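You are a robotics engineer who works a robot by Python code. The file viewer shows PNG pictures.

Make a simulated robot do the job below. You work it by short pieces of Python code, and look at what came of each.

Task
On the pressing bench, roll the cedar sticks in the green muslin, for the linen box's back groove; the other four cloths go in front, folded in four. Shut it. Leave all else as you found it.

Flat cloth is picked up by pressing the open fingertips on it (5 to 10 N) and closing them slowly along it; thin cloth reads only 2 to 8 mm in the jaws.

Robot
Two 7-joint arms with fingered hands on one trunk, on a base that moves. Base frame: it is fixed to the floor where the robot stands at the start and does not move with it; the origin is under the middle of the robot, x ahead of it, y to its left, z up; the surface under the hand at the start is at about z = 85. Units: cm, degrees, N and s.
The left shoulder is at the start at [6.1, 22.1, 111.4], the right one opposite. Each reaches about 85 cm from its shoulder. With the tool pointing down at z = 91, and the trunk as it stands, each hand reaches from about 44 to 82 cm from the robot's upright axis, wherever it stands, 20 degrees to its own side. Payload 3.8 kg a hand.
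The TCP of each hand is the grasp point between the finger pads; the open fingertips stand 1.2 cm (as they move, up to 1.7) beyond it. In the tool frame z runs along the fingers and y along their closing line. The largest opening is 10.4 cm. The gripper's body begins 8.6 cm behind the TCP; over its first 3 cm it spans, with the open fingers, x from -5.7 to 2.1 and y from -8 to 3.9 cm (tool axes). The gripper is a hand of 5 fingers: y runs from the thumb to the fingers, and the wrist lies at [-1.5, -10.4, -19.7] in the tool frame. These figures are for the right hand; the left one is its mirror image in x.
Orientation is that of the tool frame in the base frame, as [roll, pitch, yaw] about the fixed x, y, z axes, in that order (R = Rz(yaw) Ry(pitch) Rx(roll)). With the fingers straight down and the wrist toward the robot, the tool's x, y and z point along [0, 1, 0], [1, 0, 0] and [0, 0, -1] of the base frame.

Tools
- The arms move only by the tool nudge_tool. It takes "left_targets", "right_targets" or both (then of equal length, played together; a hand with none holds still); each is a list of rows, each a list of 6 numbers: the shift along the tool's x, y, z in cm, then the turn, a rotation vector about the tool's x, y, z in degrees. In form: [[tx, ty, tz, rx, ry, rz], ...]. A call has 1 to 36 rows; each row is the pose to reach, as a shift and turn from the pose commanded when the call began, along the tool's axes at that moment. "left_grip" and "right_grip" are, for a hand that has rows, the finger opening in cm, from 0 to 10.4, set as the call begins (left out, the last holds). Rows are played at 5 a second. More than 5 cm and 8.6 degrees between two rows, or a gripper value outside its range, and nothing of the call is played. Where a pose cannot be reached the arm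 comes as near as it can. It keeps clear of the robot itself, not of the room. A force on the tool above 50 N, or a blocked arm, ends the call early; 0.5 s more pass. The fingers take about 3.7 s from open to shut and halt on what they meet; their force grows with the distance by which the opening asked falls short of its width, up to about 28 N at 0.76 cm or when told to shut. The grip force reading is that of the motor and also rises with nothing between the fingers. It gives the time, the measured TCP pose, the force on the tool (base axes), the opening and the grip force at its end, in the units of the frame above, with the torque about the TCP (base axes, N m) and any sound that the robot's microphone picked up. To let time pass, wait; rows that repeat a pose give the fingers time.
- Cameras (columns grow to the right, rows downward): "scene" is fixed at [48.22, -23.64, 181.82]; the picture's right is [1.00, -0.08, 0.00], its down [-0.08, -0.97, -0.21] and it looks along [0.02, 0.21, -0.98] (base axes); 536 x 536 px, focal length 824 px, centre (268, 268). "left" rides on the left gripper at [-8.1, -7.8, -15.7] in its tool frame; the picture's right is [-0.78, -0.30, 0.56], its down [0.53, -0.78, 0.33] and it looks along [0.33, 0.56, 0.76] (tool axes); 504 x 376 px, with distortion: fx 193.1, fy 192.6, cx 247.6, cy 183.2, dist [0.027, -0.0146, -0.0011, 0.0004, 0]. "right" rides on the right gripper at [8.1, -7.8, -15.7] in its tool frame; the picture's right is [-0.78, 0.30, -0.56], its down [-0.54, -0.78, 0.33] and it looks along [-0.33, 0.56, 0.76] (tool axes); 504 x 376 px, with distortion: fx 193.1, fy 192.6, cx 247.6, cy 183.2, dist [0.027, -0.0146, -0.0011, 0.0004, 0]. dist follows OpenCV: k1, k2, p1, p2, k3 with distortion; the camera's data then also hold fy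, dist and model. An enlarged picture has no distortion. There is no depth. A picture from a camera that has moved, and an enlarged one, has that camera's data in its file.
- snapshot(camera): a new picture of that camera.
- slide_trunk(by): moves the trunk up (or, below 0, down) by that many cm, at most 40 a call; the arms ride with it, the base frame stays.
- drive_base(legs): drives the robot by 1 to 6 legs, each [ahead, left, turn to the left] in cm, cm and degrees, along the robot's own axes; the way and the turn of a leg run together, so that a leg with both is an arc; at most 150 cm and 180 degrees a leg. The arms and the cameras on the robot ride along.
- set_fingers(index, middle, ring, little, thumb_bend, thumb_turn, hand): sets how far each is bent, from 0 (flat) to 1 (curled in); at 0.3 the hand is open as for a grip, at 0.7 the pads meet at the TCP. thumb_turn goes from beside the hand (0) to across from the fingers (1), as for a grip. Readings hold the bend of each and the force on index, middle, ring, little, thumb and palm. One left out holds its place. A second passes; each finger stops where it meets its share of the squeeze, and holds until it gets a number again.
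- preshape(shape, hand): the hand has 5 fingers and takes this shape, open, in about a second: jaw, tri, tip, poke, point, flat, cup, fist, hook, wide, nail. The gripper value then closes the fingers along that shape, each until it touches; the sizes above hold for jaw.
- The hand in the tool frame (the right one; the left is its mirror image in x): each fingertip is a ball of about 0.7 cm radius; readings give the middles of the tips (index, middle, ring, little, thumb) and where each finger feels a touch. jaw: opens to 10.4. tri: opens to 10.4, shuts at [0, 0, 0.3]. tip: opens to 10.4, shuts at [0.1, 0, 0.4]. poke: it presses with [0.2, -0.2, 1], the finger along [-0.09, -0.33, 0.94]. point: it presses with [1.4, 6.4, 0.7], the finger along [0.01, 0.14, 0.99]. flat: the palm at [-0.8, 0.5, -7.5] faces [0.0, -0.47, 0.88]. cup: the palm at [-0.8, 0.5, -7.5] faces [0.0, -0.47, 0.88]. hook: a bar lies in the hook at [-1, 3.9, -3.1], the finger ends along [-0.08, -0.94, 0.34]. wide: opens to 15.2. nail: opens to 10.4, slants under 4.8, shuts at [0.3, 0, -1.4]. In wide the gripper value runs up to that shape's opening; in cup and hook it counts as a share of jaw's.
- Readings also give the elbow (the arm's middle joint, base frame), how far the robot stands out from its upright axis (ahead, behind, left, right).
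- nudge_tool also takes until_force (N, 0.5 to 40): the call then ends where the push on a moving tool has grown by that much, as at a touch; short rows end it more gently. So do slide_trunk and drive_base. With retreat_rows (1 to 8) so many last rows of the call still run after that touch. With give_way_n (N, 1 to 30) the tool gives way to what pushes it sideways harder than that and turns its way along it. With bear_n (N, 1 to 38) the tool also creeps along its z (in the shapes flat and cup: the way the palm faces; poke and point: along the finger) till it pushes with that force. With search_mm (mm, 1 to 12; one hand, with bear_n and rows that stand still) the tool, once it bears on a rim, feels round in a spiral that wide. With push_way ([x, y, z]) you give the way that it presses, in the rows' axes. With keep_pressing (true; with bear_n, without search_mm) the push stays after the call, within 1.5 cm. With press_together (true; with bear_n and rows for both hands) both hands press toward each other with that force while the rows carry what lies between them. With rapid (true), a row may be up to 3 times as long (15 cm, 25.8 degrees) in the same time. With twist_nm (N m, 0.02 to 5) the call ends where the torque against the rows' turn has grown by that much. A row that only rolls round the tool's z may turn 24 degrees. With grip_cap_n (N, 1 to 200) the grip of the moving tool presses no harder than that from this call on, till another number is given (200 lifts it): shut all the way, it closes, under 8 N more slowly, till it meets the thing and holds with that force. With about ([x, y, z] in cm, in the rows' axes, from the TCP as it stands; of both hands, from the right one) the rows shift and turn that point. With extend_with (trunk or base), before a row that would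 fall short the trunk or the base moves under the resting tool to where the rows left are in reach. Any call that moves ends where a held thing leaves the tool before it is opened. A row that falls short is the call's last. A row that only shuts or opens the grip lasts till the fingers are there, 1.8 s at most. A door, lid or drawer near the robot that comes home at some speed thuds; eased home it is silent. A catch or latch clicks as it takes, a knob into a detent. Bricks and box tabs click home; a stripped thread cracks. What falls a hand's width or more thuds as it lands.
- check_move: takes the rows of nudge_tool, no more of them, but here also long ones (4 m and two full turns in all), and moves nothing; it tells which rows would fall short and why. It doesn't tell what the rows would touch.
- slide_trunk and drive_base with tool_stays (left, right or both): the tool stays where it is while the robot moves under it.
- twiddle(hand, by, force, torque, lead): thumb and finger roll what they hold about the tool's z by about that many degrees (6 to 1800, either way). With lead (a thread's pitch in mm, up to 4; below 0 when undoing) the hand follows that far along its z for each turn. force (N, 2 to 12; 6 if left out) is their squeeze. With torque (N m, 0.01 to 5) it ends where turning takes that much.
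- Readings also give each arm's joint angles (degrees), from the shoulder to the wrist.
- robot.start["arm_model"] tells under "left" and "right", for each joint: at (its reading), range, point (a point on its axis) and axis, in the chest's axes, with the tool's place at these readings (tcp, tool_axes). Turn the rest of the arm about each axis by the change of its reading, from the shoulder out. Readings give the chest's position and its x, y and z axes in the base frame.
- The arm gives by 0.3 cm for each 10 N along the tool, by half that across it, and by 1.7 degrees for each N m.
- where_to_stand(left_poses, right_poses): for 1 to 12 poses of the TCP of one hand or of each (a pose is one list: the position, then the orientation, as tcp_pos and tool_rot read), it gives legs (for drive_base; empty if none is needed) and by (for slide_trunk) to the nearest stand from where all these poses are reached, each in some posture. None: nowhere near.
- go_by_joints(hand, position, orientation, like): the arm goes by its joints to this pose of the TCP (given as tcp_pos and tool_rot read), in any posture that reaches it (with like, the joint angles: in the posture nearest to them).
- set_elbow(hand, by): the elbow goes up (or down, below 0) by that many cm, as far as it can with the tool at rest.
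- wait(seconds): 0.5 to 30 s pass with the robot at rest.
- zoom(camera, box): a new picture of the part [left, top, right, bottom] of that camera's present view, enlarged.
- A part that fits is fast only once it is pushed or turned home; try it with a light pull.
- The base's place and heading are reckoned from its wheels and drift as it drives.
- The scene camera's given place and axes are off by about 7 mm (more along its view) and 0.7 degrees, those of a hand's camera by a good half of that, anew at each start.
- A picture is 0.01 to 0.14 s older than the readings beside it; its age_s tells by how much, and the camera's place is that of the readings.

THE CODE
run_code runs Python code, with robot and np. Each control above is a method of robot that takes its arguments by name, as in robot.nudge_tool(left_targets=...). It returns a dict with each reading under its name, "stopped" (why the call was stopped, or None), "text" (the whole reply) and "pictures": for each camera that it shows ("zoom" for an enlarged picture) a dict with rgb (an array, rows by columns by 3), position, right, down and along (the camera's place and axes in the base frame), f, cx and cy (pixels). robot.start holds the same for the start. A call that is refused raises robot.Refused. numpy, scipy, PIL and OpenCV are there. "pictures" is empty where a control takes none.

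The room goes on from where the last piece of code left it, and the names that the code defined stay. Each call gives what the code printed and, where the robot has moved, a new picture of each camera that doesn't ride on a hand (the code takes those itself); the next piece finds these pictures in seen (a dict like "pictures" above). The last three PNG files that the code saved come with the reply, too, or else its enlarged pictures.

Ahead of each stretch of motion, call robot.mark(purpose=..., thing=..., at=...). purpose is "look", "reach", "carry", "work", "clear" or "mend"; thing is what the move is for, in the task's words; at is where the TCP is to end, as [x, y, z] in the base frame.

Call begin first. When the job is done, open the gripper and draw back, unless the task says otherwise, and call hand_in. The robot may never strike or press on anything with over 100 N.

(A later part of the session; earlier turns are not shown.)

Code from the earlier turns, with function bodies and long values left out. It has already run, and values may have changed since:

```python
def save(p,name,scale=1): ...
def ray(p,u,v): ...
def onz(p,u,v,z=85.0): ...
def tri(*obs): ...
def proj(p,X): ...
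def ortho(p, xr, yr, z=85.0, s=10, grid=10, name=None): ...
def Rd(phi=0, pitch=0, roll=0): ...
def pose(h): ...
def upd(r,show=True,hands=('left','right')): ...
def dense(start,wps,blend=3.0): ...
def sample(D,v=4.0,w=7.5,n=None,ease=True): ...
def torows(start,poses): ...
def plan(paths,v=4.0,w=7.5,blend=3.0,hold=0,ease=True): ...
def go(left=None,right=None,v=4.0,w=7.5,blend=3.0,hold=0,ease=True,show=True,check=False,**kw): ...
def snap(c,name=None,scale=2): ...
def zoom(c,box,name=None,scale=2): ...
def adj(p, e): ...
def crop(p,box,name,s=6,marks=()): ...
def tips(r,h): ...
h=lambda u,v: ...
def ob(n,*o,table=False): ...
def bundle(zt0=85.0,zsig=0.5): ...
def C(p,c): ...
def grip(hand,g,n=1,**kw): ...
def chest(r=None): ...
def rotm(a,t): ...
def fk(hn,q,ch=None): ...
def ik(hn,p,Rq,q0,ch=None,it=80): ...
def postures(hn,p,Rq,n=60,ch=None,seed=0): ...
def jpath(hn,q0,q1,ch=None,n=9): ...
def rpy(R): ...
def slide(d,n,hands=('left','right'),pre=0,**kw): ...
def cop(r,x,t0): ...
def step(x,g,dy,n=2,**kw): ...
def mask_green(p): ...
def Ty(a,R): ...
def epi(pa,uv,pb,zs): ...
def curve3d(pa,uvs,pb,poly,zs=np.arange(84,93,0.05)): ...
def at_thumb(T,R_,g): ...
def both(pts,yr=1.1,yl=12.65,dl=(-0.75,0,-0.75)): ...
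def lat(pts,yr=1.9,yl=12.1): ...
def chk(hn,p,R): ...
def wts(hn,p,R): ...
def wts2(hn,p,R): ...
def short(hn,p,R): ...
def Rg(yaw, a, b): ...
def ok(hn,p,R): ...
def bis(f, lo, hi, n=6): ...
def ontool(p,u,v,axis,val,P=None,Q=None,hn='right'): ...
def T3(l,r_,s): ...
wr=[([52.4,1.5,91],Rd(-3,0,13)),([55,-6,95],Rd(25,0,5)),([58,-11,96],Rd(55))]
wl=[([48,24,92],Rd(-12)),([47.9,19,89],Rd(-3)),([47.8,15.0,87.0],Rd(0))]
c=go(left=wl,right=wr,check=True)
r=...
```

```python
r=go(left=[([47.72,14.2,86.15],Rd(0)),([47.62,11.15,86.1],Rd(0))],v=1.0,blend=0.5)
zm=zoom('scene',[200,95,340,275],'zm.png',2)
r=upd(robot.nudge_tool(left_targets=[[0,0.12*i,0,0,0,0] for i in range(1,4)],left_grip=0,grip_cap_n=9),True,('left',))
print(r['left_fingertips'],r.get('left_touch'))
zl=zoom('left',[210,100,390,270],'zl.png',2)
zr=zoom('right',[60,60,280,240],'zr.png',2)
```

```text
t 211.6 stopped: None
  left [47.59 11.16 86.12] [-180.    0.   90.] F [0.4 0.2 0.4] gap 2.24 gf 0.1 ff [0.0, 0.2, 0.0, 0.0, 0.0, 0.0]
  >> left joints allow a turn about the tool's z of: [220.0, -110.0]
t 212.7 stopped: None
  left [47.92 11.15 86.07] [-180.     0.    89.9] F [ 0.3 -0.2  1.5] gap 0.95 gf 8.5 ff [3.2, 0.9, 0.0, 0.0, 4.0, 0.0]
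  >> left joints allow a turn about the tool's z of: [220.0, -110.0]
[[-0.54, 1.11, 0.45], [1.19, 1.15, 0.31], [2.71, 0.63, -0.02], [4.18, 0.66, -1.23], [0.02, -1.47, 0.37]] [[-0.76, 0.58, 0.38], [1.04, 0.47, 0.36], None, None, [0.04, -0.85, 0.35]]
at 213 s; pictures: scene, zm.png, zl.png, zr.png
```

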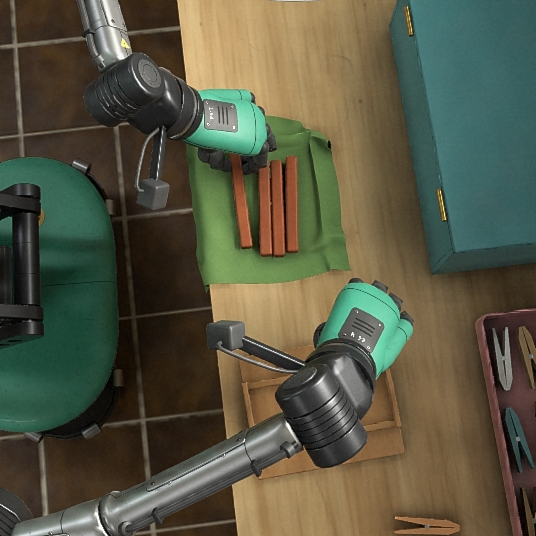

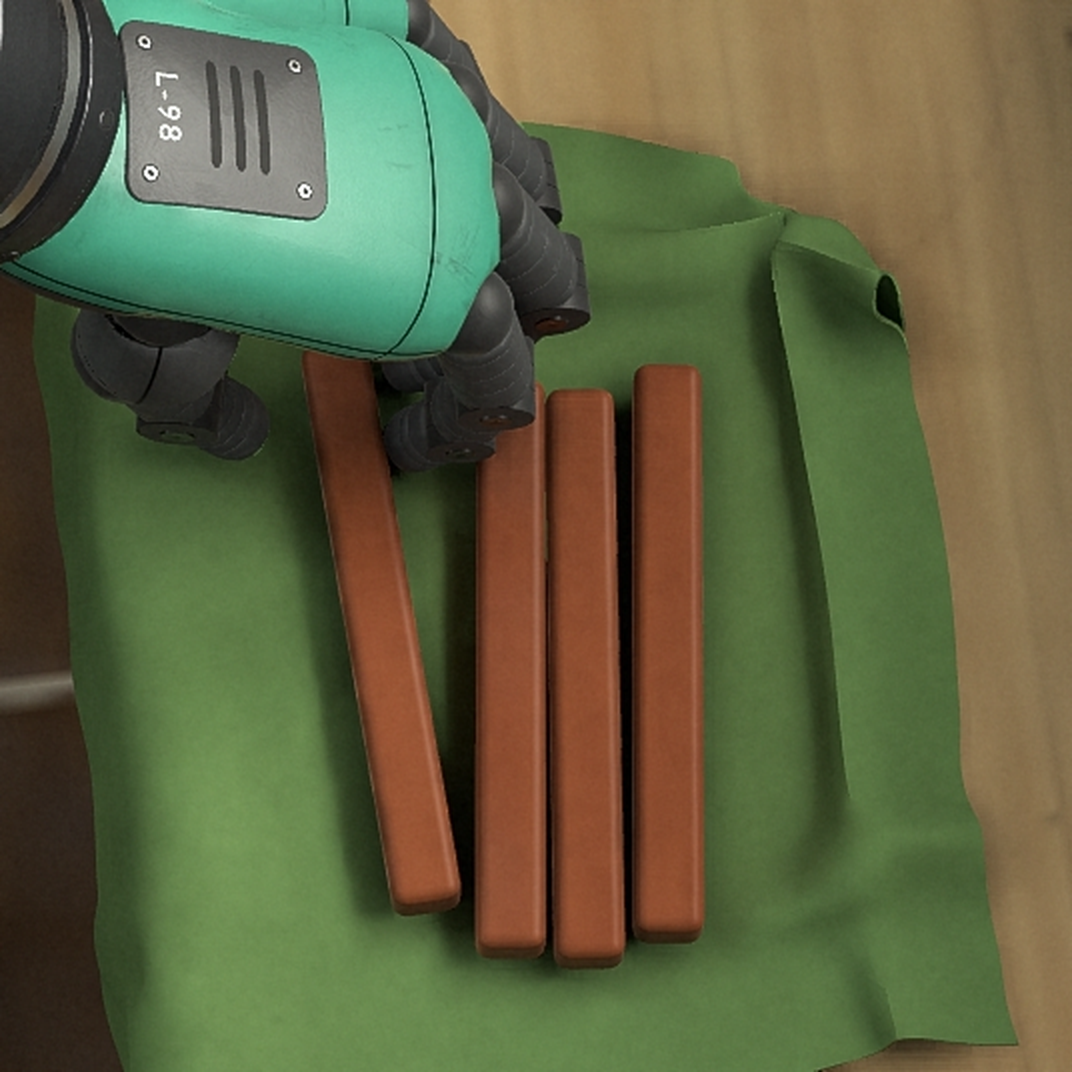

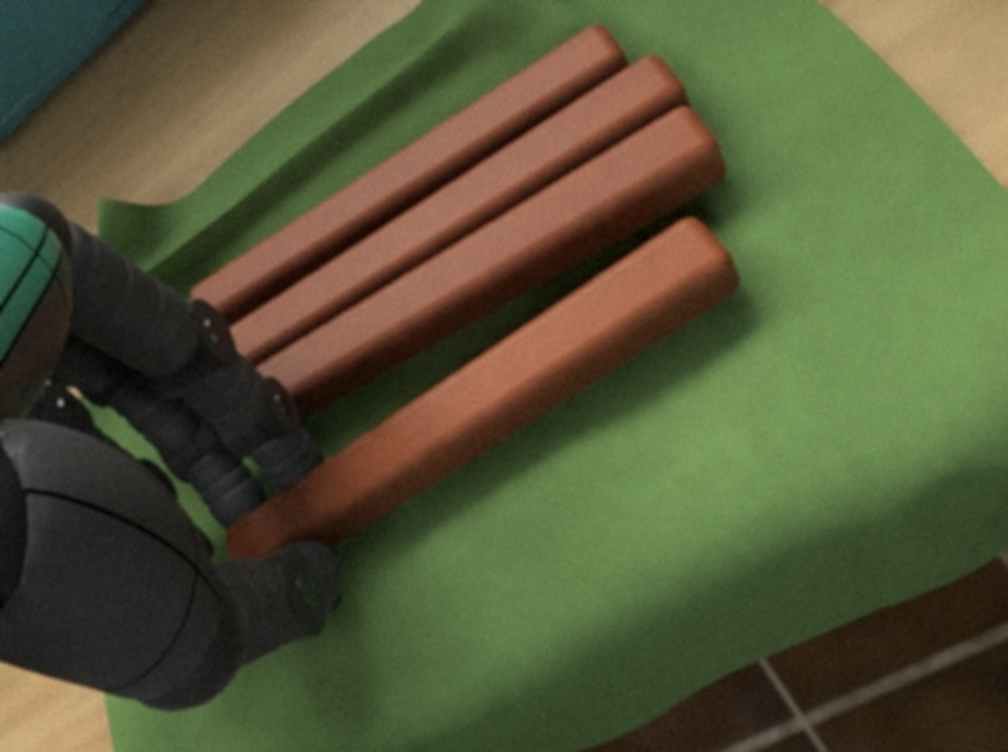

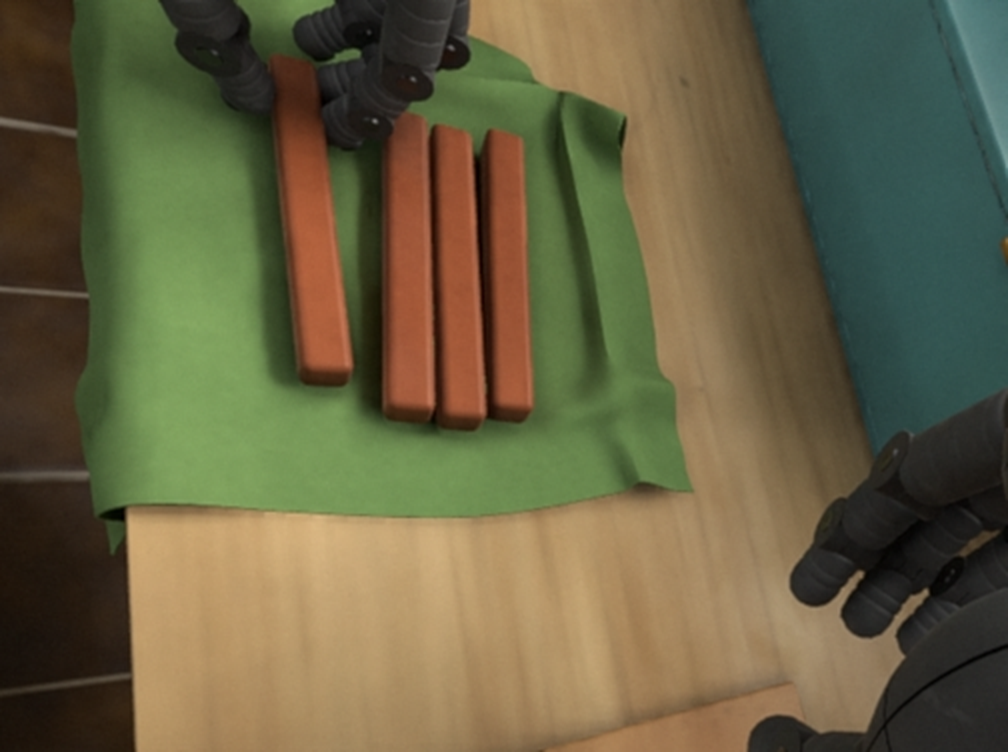

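```python
zm=zoom('scene',[200,95,340,275],'zm.png',2); pm=C(zm,'scene')
pL=C(zl,'left'); pR=C(zr,'right')
for n_,a,b in (('A',(510,385),(510,945)),('C',(581,392),(589,955)),('D',(668,367),(668,928))):
    print(n_,onz(pm,a[0]/2,a[1]/2,86.55).round(2),onz(pm,b[0]/2,b[1]/2,86.55).round(2))
print('B by right cam',onz(pR,292/2,58/2,86.6).round(2),onz(pR,326/2,372/2,86.6).round(2))
print('A by right cam',onz(pR,408/2,116/2,86.6).round(2),onz(pR,409/2,405/2,86.6).round(2))
print('D by right cam',onz(pR,506/2,131/2,86.6).round(2),onz(pR,511/2,405/2,86.6).round(2))
print('B by left cam',onz(pL,245/2,535/2,85.98).round(2),onz(pL,712/2,235/2,85.98).round(2))
print('A,D by left cam',onz(pL,700/2,122/2,85.98).round(2),onz(pL,610/2,38/2,85.98).round(2),onz(pL,200/2,297/2,85.98).round(2))
```

```text
A [52.   11.39 86.55] [51.07 -0.33 86.55]
C [53.43 11.14 86.55] [52.62 -0.66 86.55]
D [55.25 11.54 86.55] [54.23 -0.22 86.55]
B by right cam [48.66 12.45 86.6 ] [49.18  0.82 86.6 ]
A by right cam [52.06 11.21 86.6 ] [51.36 -0.12 86.6 ]
D by right cam [55.44 11.63 86.6 ] [54.46  0.09 86.6 ]
B by left cam [48.23 12.32 85.98] [48.6   0.79 85.98]
A,D by left cam [50.9  -0.34 85.98] [54.07 -0.13 85.98] [55.09 11.52 85.98]
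at 213 s; pictures: zm.png
```

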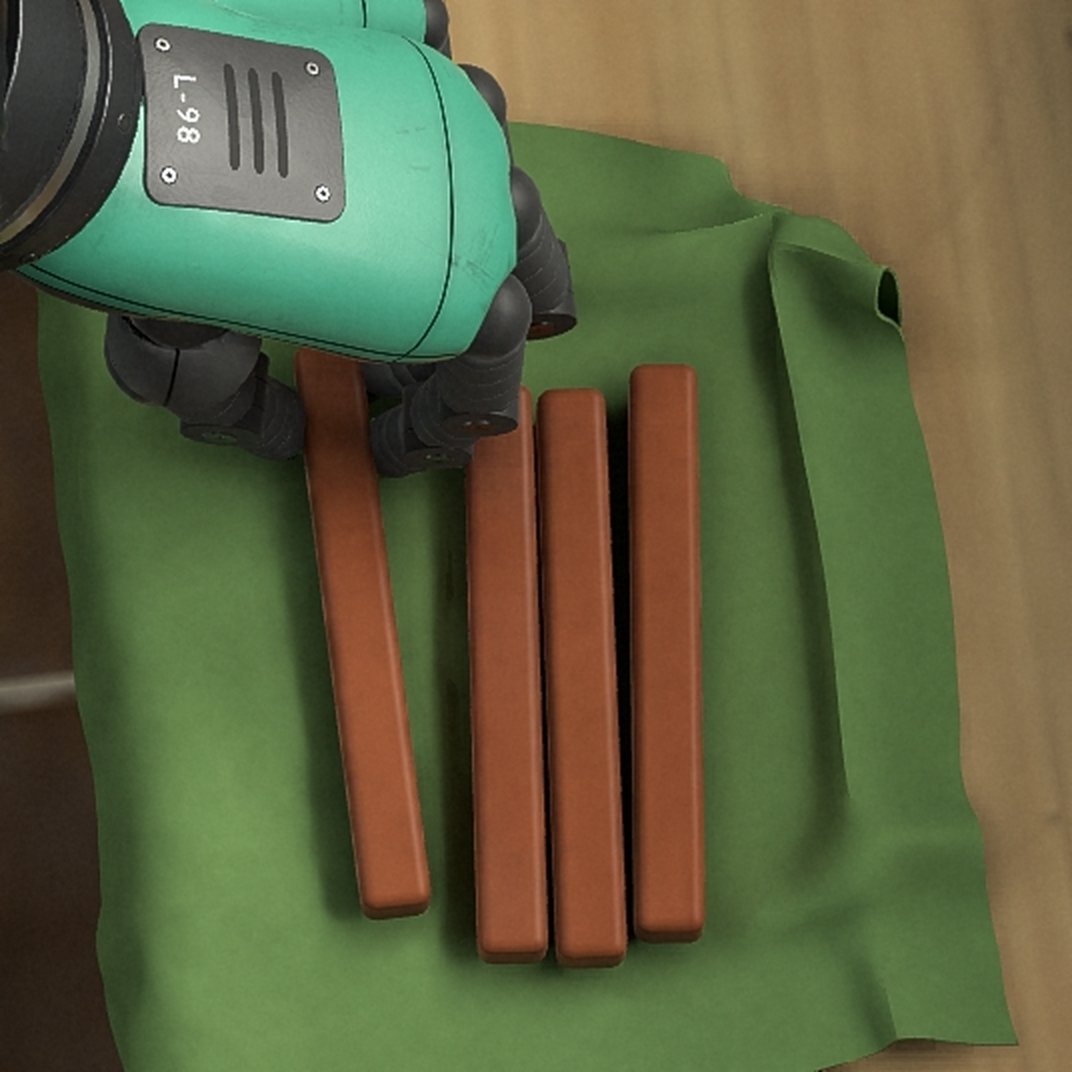

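```python
robot.mark(purpose='work',thing='cedar sticks',at=[53.2,13.0,86.5])
r=go(left=[([47.8,11.4,88.3],Rd(0)),([56.4,13.1,88.3],Rd(0)),([56.4,13.1,86.55],Rd(0))],v=1.6,blend=0.8)
zm=zoom('scene',[200,95,340,275],'zm.png',2)
zr=zoom('right',[60,60,280,240],'zr.png',2)
```

```text
t 215.1 stopped: None
  left [56.38 13.14 86.66] [179.9   0.   89.9] F [-0.4 -0.8  2.3] gap 0.7 gf 8.4 ff [6.0, 3.2, 0.0, 0.0, 9.3, 0.0]
  >> left joints allow a turn about the tool's z of: [120.0, -90.0]
at 215 s; pictures: scene, zm.png, zr.png
```

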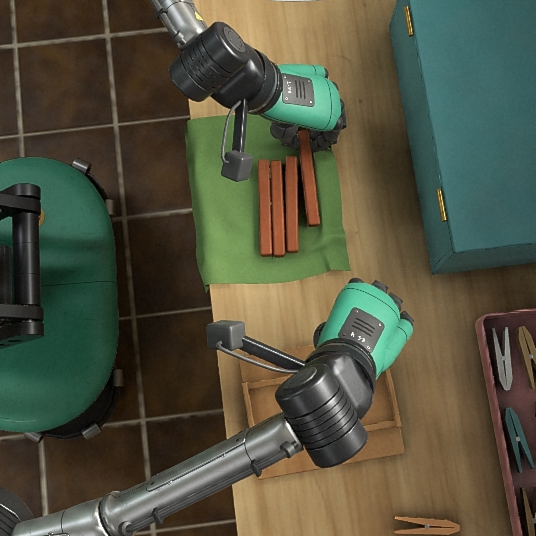

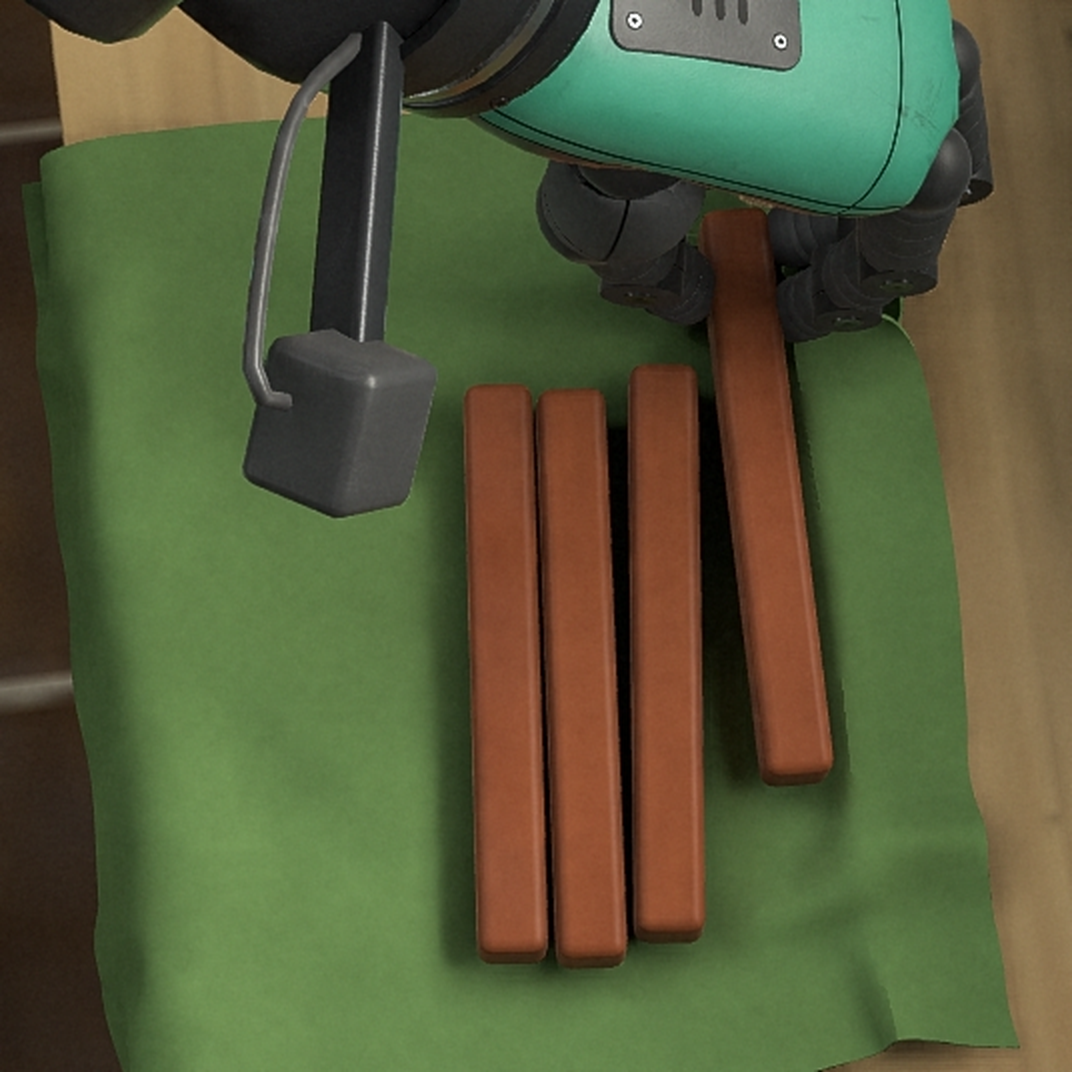

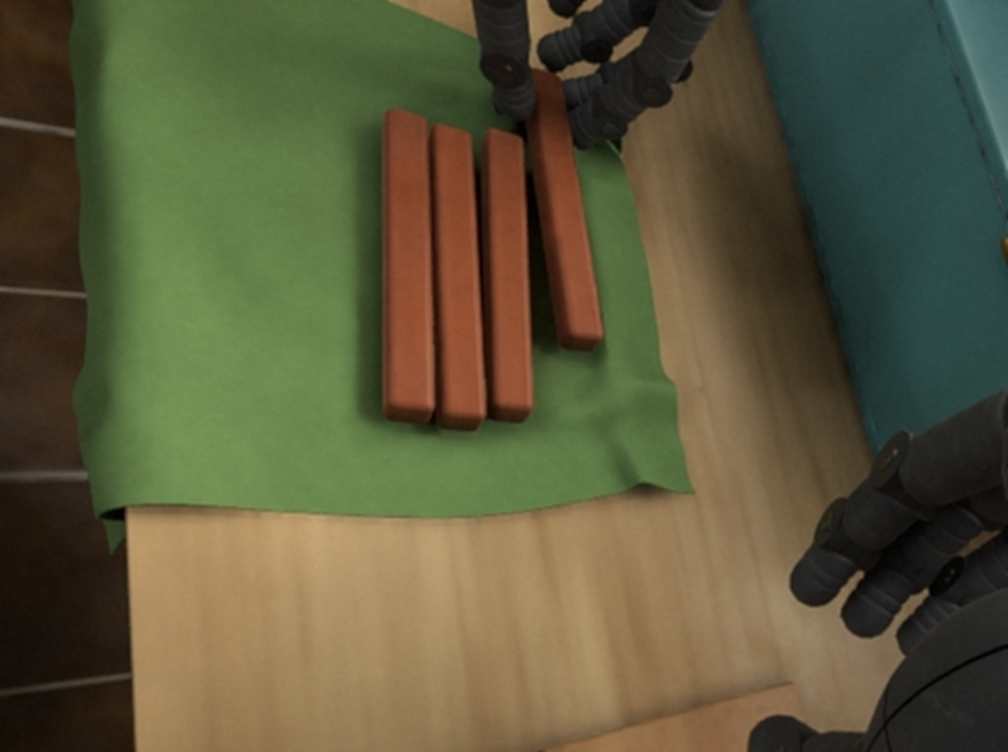

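```python
print(r['left_fingertips'],r.get('left_touch'))
r=go(left=[([55.7,13.1,86.85],Rd(0)),([54.5,13.1,86.65],Rd(0)),([53.2,13.1,86.55],Rd(0))],v=0.45,blend=0.3)
print(r['left_fingertips'],r.get('left_touch'))
zm=zoom('scene',[180,95,360,295],'zm.png',2)
zr=zoom('right',[60,60,280,240],'zr.png',2)
zl=zoom('left',[210,100,390,270],'zl.png',2)
```

```text
[[-0.61, 1.07, 0.45], [0.99, 1.16, 0.44], [2.72, 0.43, 0.01], [4.21, 0.6, -1.21], [0.18, -1.3, 0.29]] [[-0.56, 0.62, 0.44], [1.0, 0.55, 0.39], None, None, [0.1, -0.79, 0.26]]
t 217.2 stopped: None
  left [53.28 13.1  86.46] [-180.    -0.1   90.5] F [ 0.4 -0.5  0. ] gap 0.67 gf 9.6 ff [6.3, 2.7, 0.0, 0.0, 8.7, 0.1]
  >> left joints allow a turn about the tool's z of: [140.0, -110.0]
[[-0.61, 1.07, 0.45], [0.99, 1.16, 0.44], [2.72, 0.43, 0.01], [4.21, 0.6, -1.21], [0.02, -1.31, 0.29]] [[-0.59, 0.58, 0.44], [1.03, 0.63, 0.43], None, None, [0.06, -0.78, 0.35]]
at 217 s; pictures: scene, zm.png, zr.png, zl.png
```

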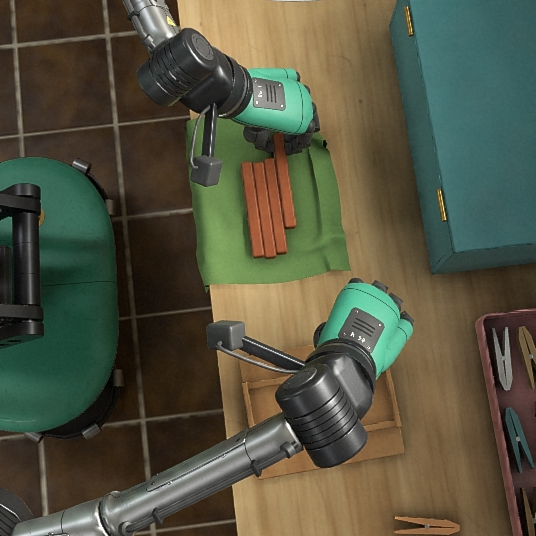

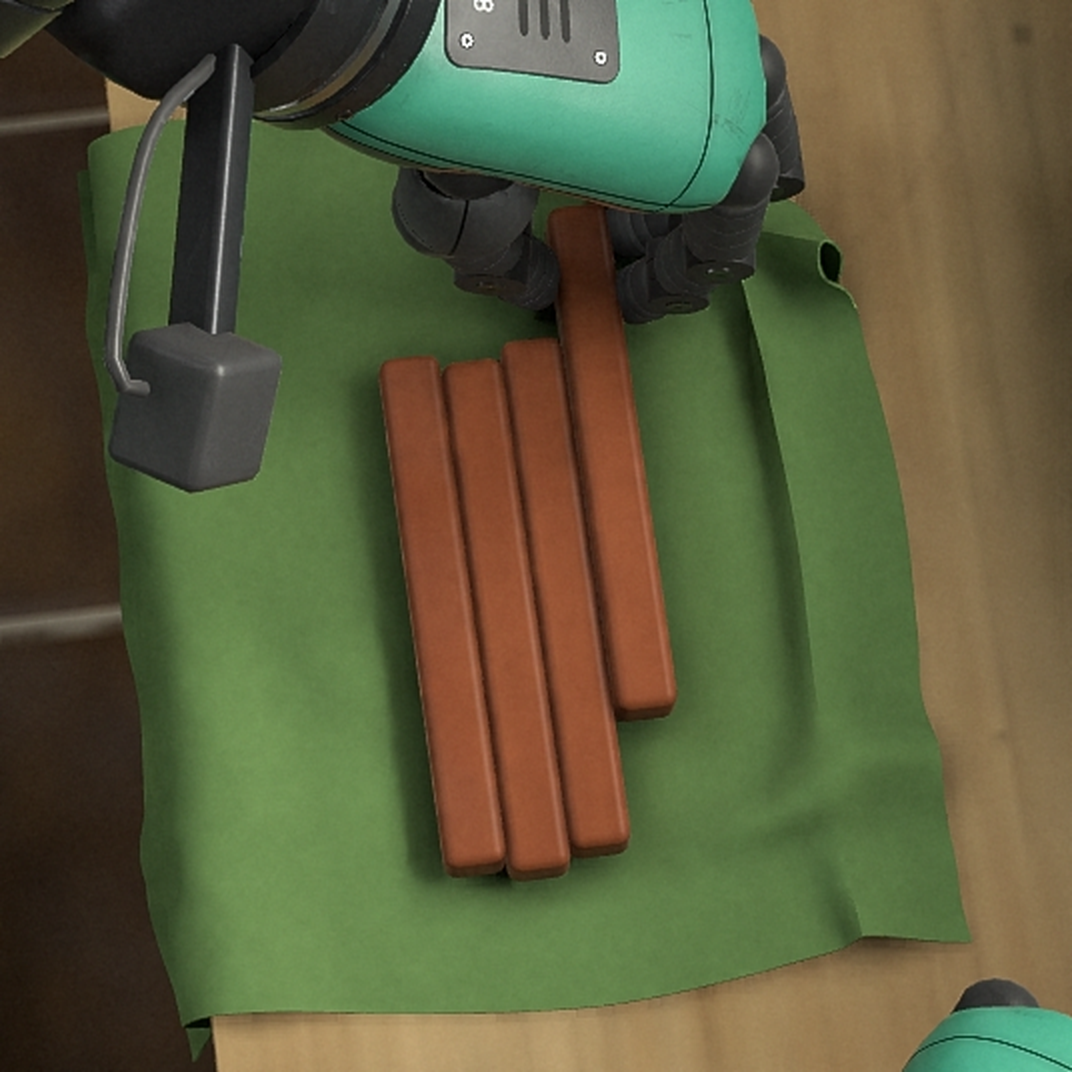

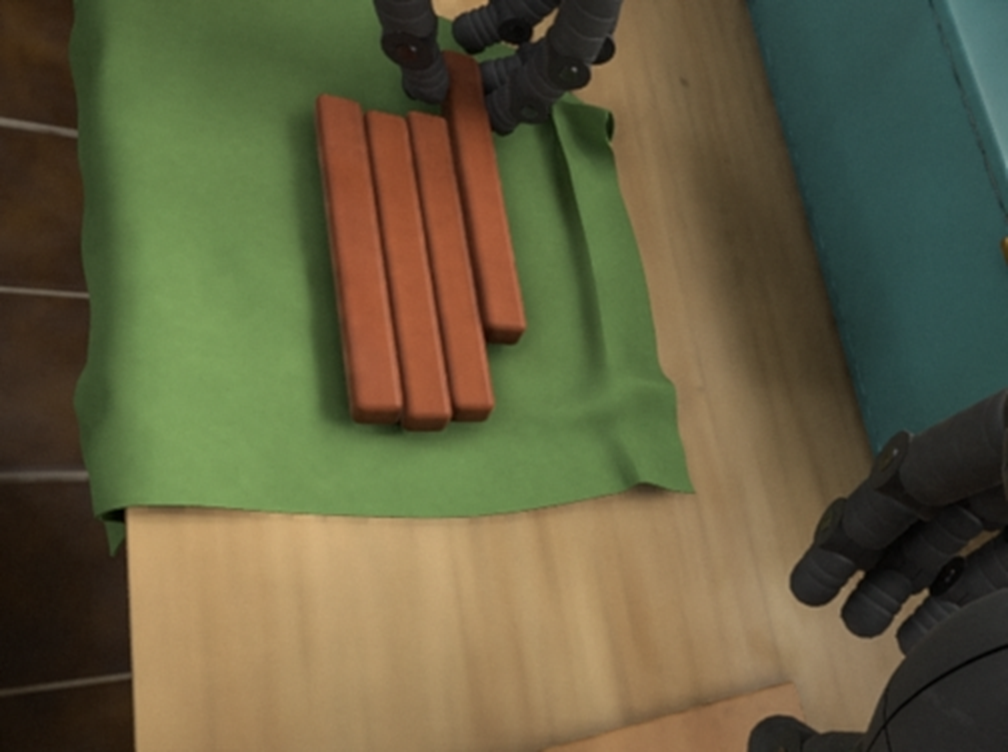

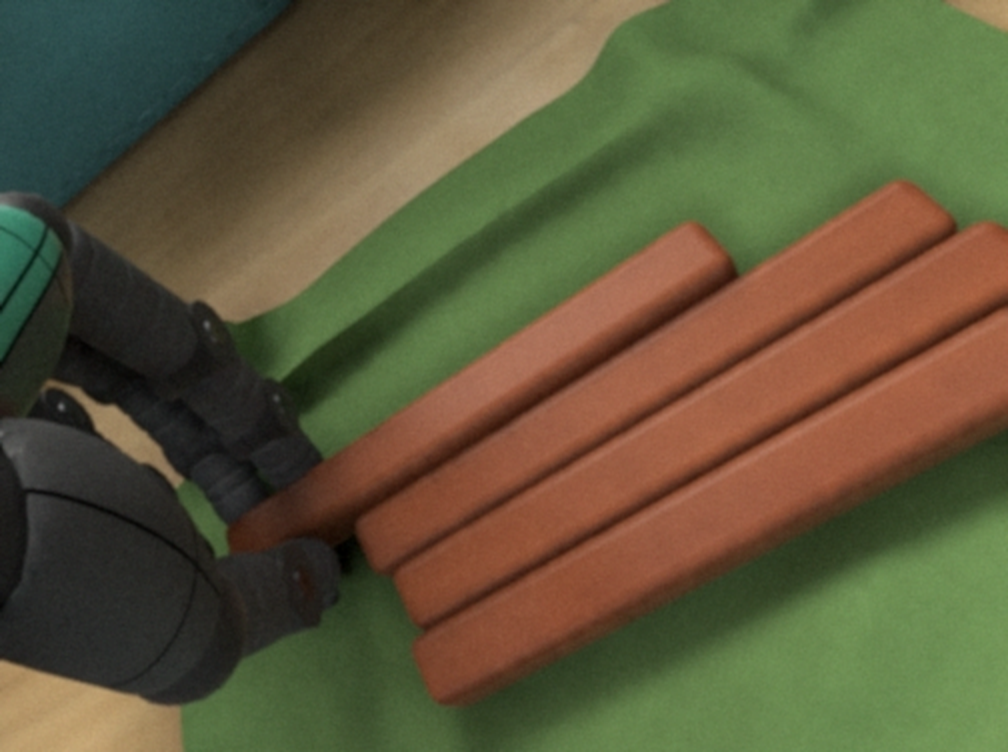

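```python
robot.mark(purpose='carry',thing='cedar stick',at=[50.6,11.2,87.45])
r=go(left=[([53.45,13.1,88.1],Rd(0.5)),([50.6,11.2,88.1],Rd(0.5)),([50.6,11.2,87.75],Rd(0.5))],v=1.2,blend=0.5)
zm=zoom('scene',[200,115,330,275],'zm.png',2)
zr=zoom('right',[90,60,230,200],'zr.png',2)
zl=zoom('left',[210,100,390,270],'zl.png',2)
```

```text
t 218.8 stopped: None
  left [50.54 11.17 87.77] [179.9  -0.1  90.4] F [0.4 0.  0.4] gap 0.67 gf 8.8 ff [5.9, 2.9, 0.0, 0.0, 8.7, 0.1]
  >> left joints allow a turn about the tool's z of: [160.0, -130.0]
at 219 s; pictures: scene, zm.png, zr.png, zl.png
```

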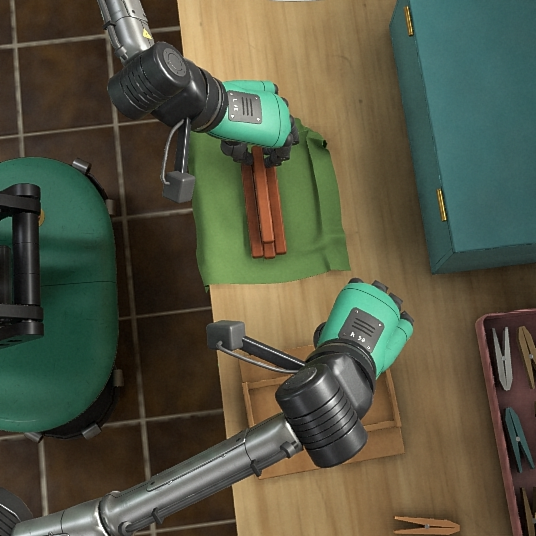

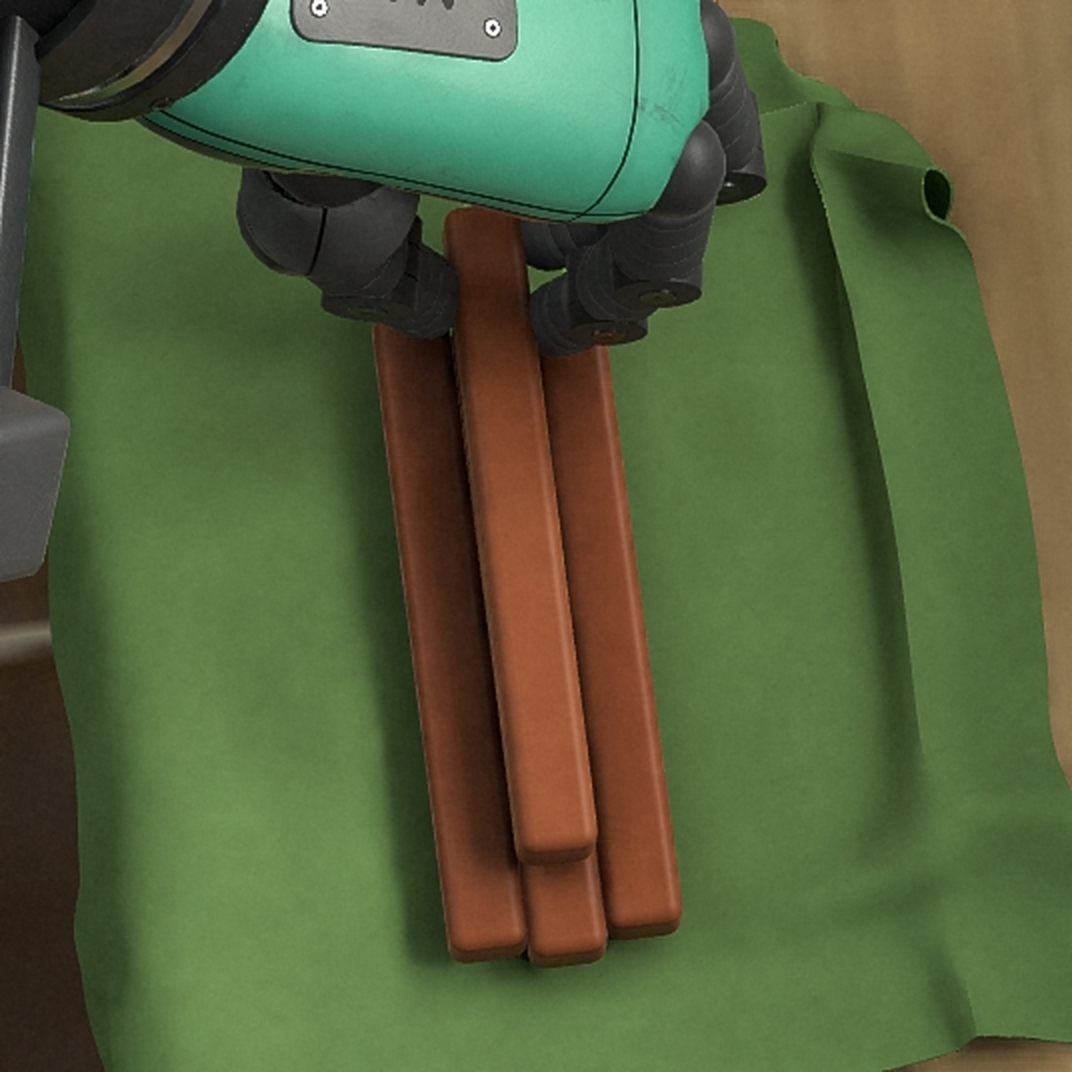

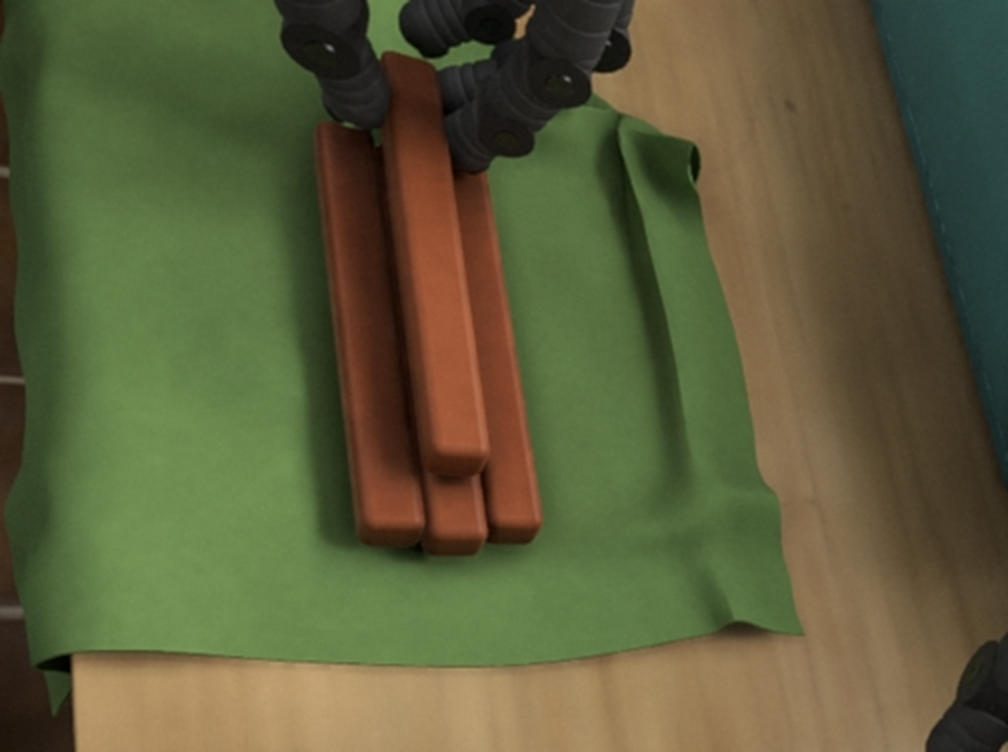

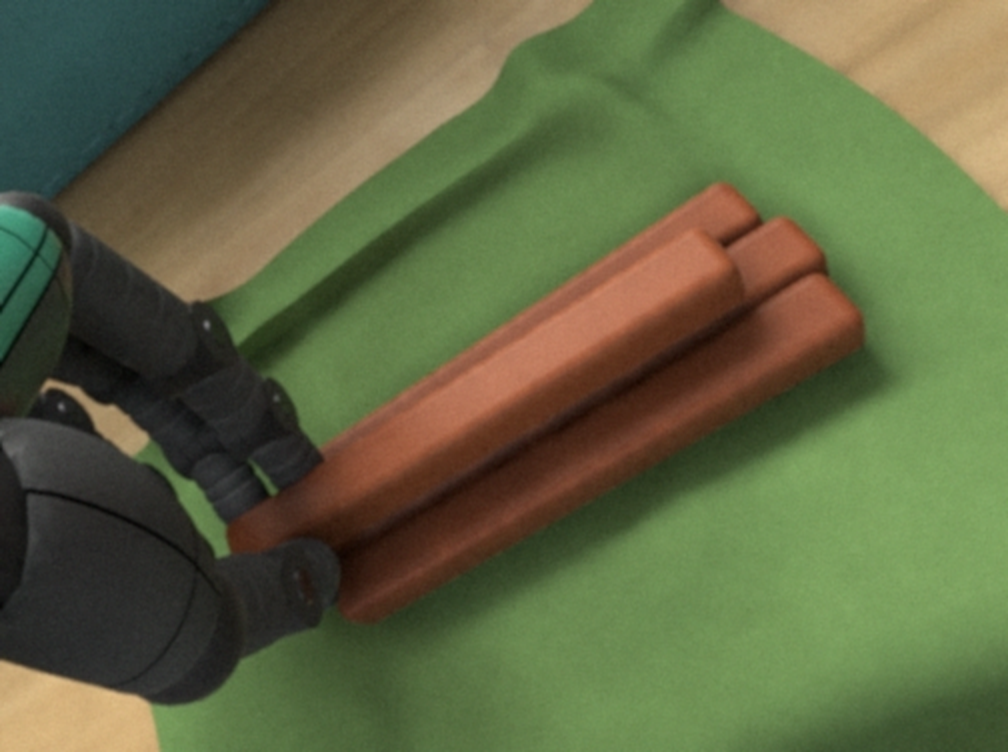

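```python
r=slide([0,0,-0.27],2,hands=('left',))
robot.mark(purpose='clear',thing='cedar stick',at=[54,20,93])
r=grip('left',2.3,1)
r=go(left=[([50.6,11.6,89.8],Rd(0)),([53,17,92],Rd(-30)),([57,19,93],Rd(-65))],v=2.5,left_grip=3.6)
zm=zoom('scene',[180,95,360,295],'zm.png',2)
zr=zoom('right',[60,60,280,240],'zr.png',2)
pl=snap('left','pl.png')
```

```text
t 219.5 stopped: None
  left [50.58 11.16 87.5 ] [-180.    -0.1   90.4] F [0.  0.1 0.4] gap 0.67 gf 8.7 ff [6.1, 2.9, 0.0, 0.0, 8.8, 0.0]
  >> left joints allow a turn about the tool's z of: [160.0, -130.0]
   torque left [-0.01, 0.02, -0.02] [[-0.57, 0.63, 0.41], [0.94, 0.62, 0.37], None, None, [0.09, -0.78, 0.28]]
t 220.7 stopped: None
  left [50.58 11.16 87.52] [-180.    -0.1   90.4] F [0.2 0.1 0.3] gap 2.18 gf 0.0 ff [0.0, 0.1, 0.0, 0.0, 0.0, 0.0]
  >> left joints allow a turn about the tool's z of: [160.0, -130.0]
t 223.4 stopped: None
  left [56.96 18.93 92.99] [179.7   0.3  24.7] F [0.2 0.2 0. ] gap 3.44 gf 0.0 ff [0.1, 0.1, 0.1, 0.0, 0.0, 0.0]
  >> left joints allow a turn about the tool's z of: [60.0, -180.0]
at 223 s; pictures: scene, zm.png, zr.png, pl.png
```

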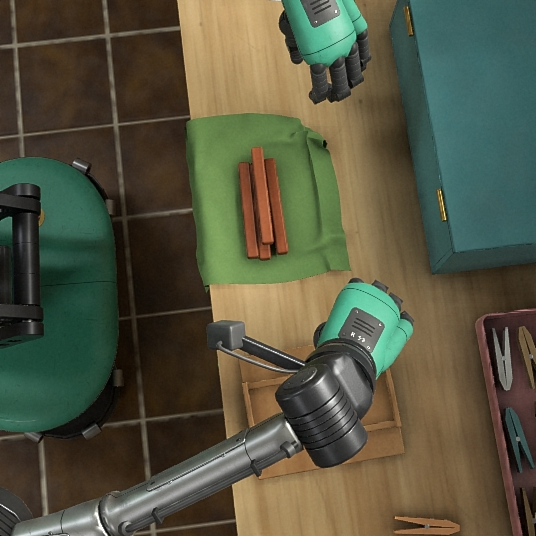

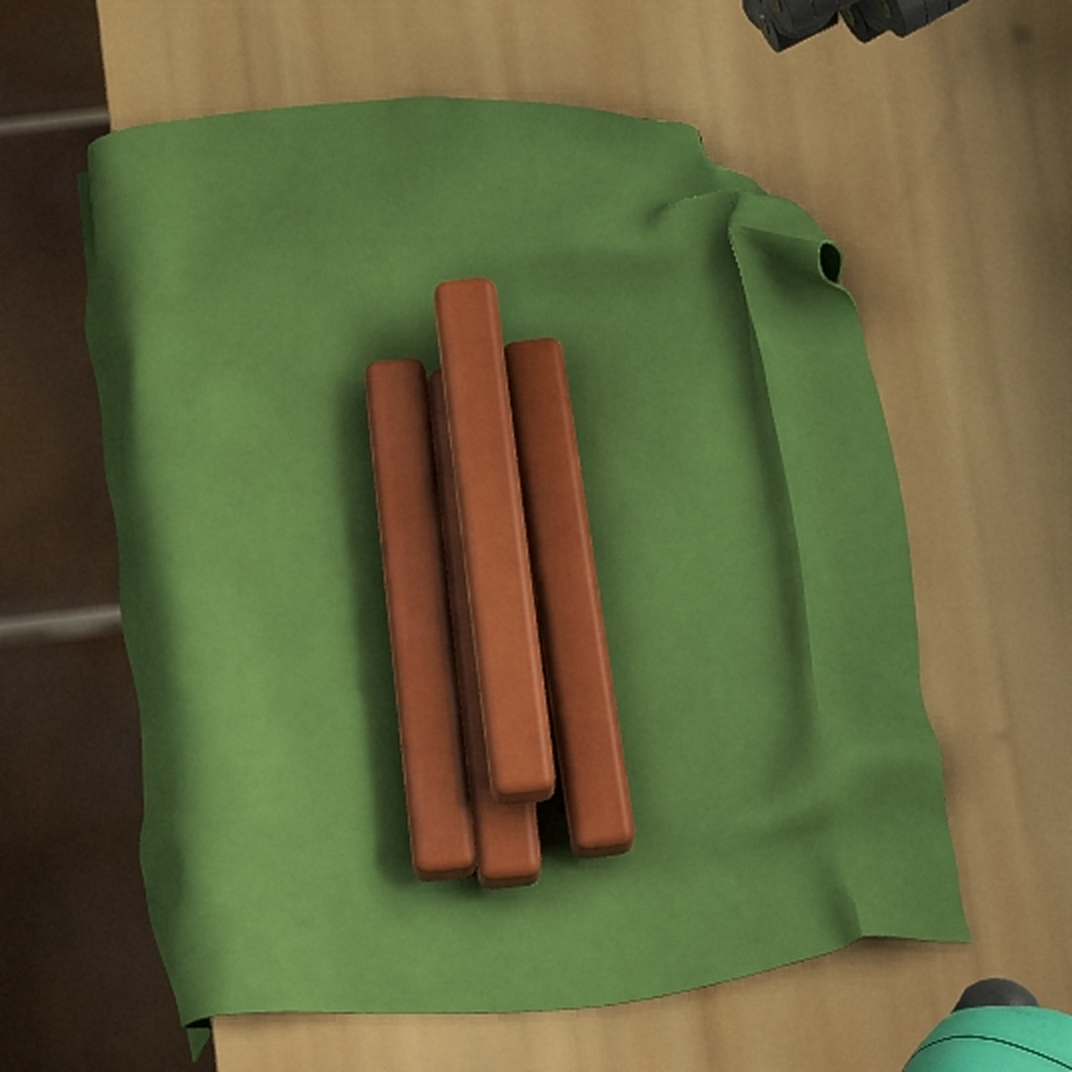

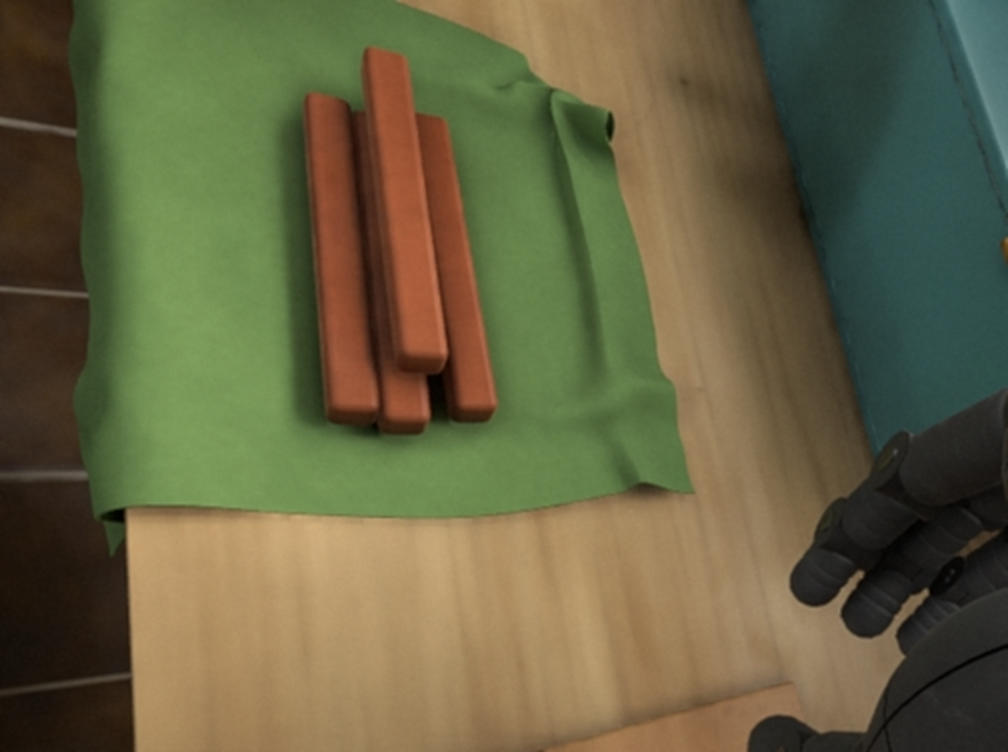

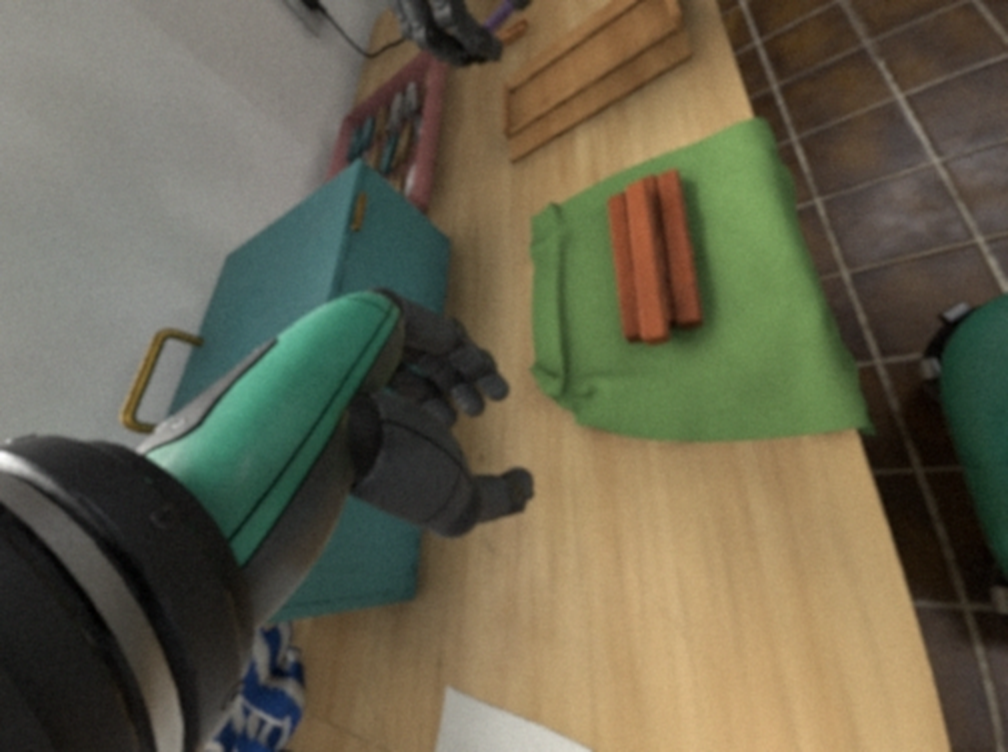

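```python
zl=zoom('left',[255,160,325,225],'zl.png',2)
zs=zoom('scene',[285,110,345,170],'zs.png',2)
zr=zoom('right',[160,70,220,125],'zr.png',2)
```

```text
at 223 s; pictures: zl.png, zs.png, zr.png
```

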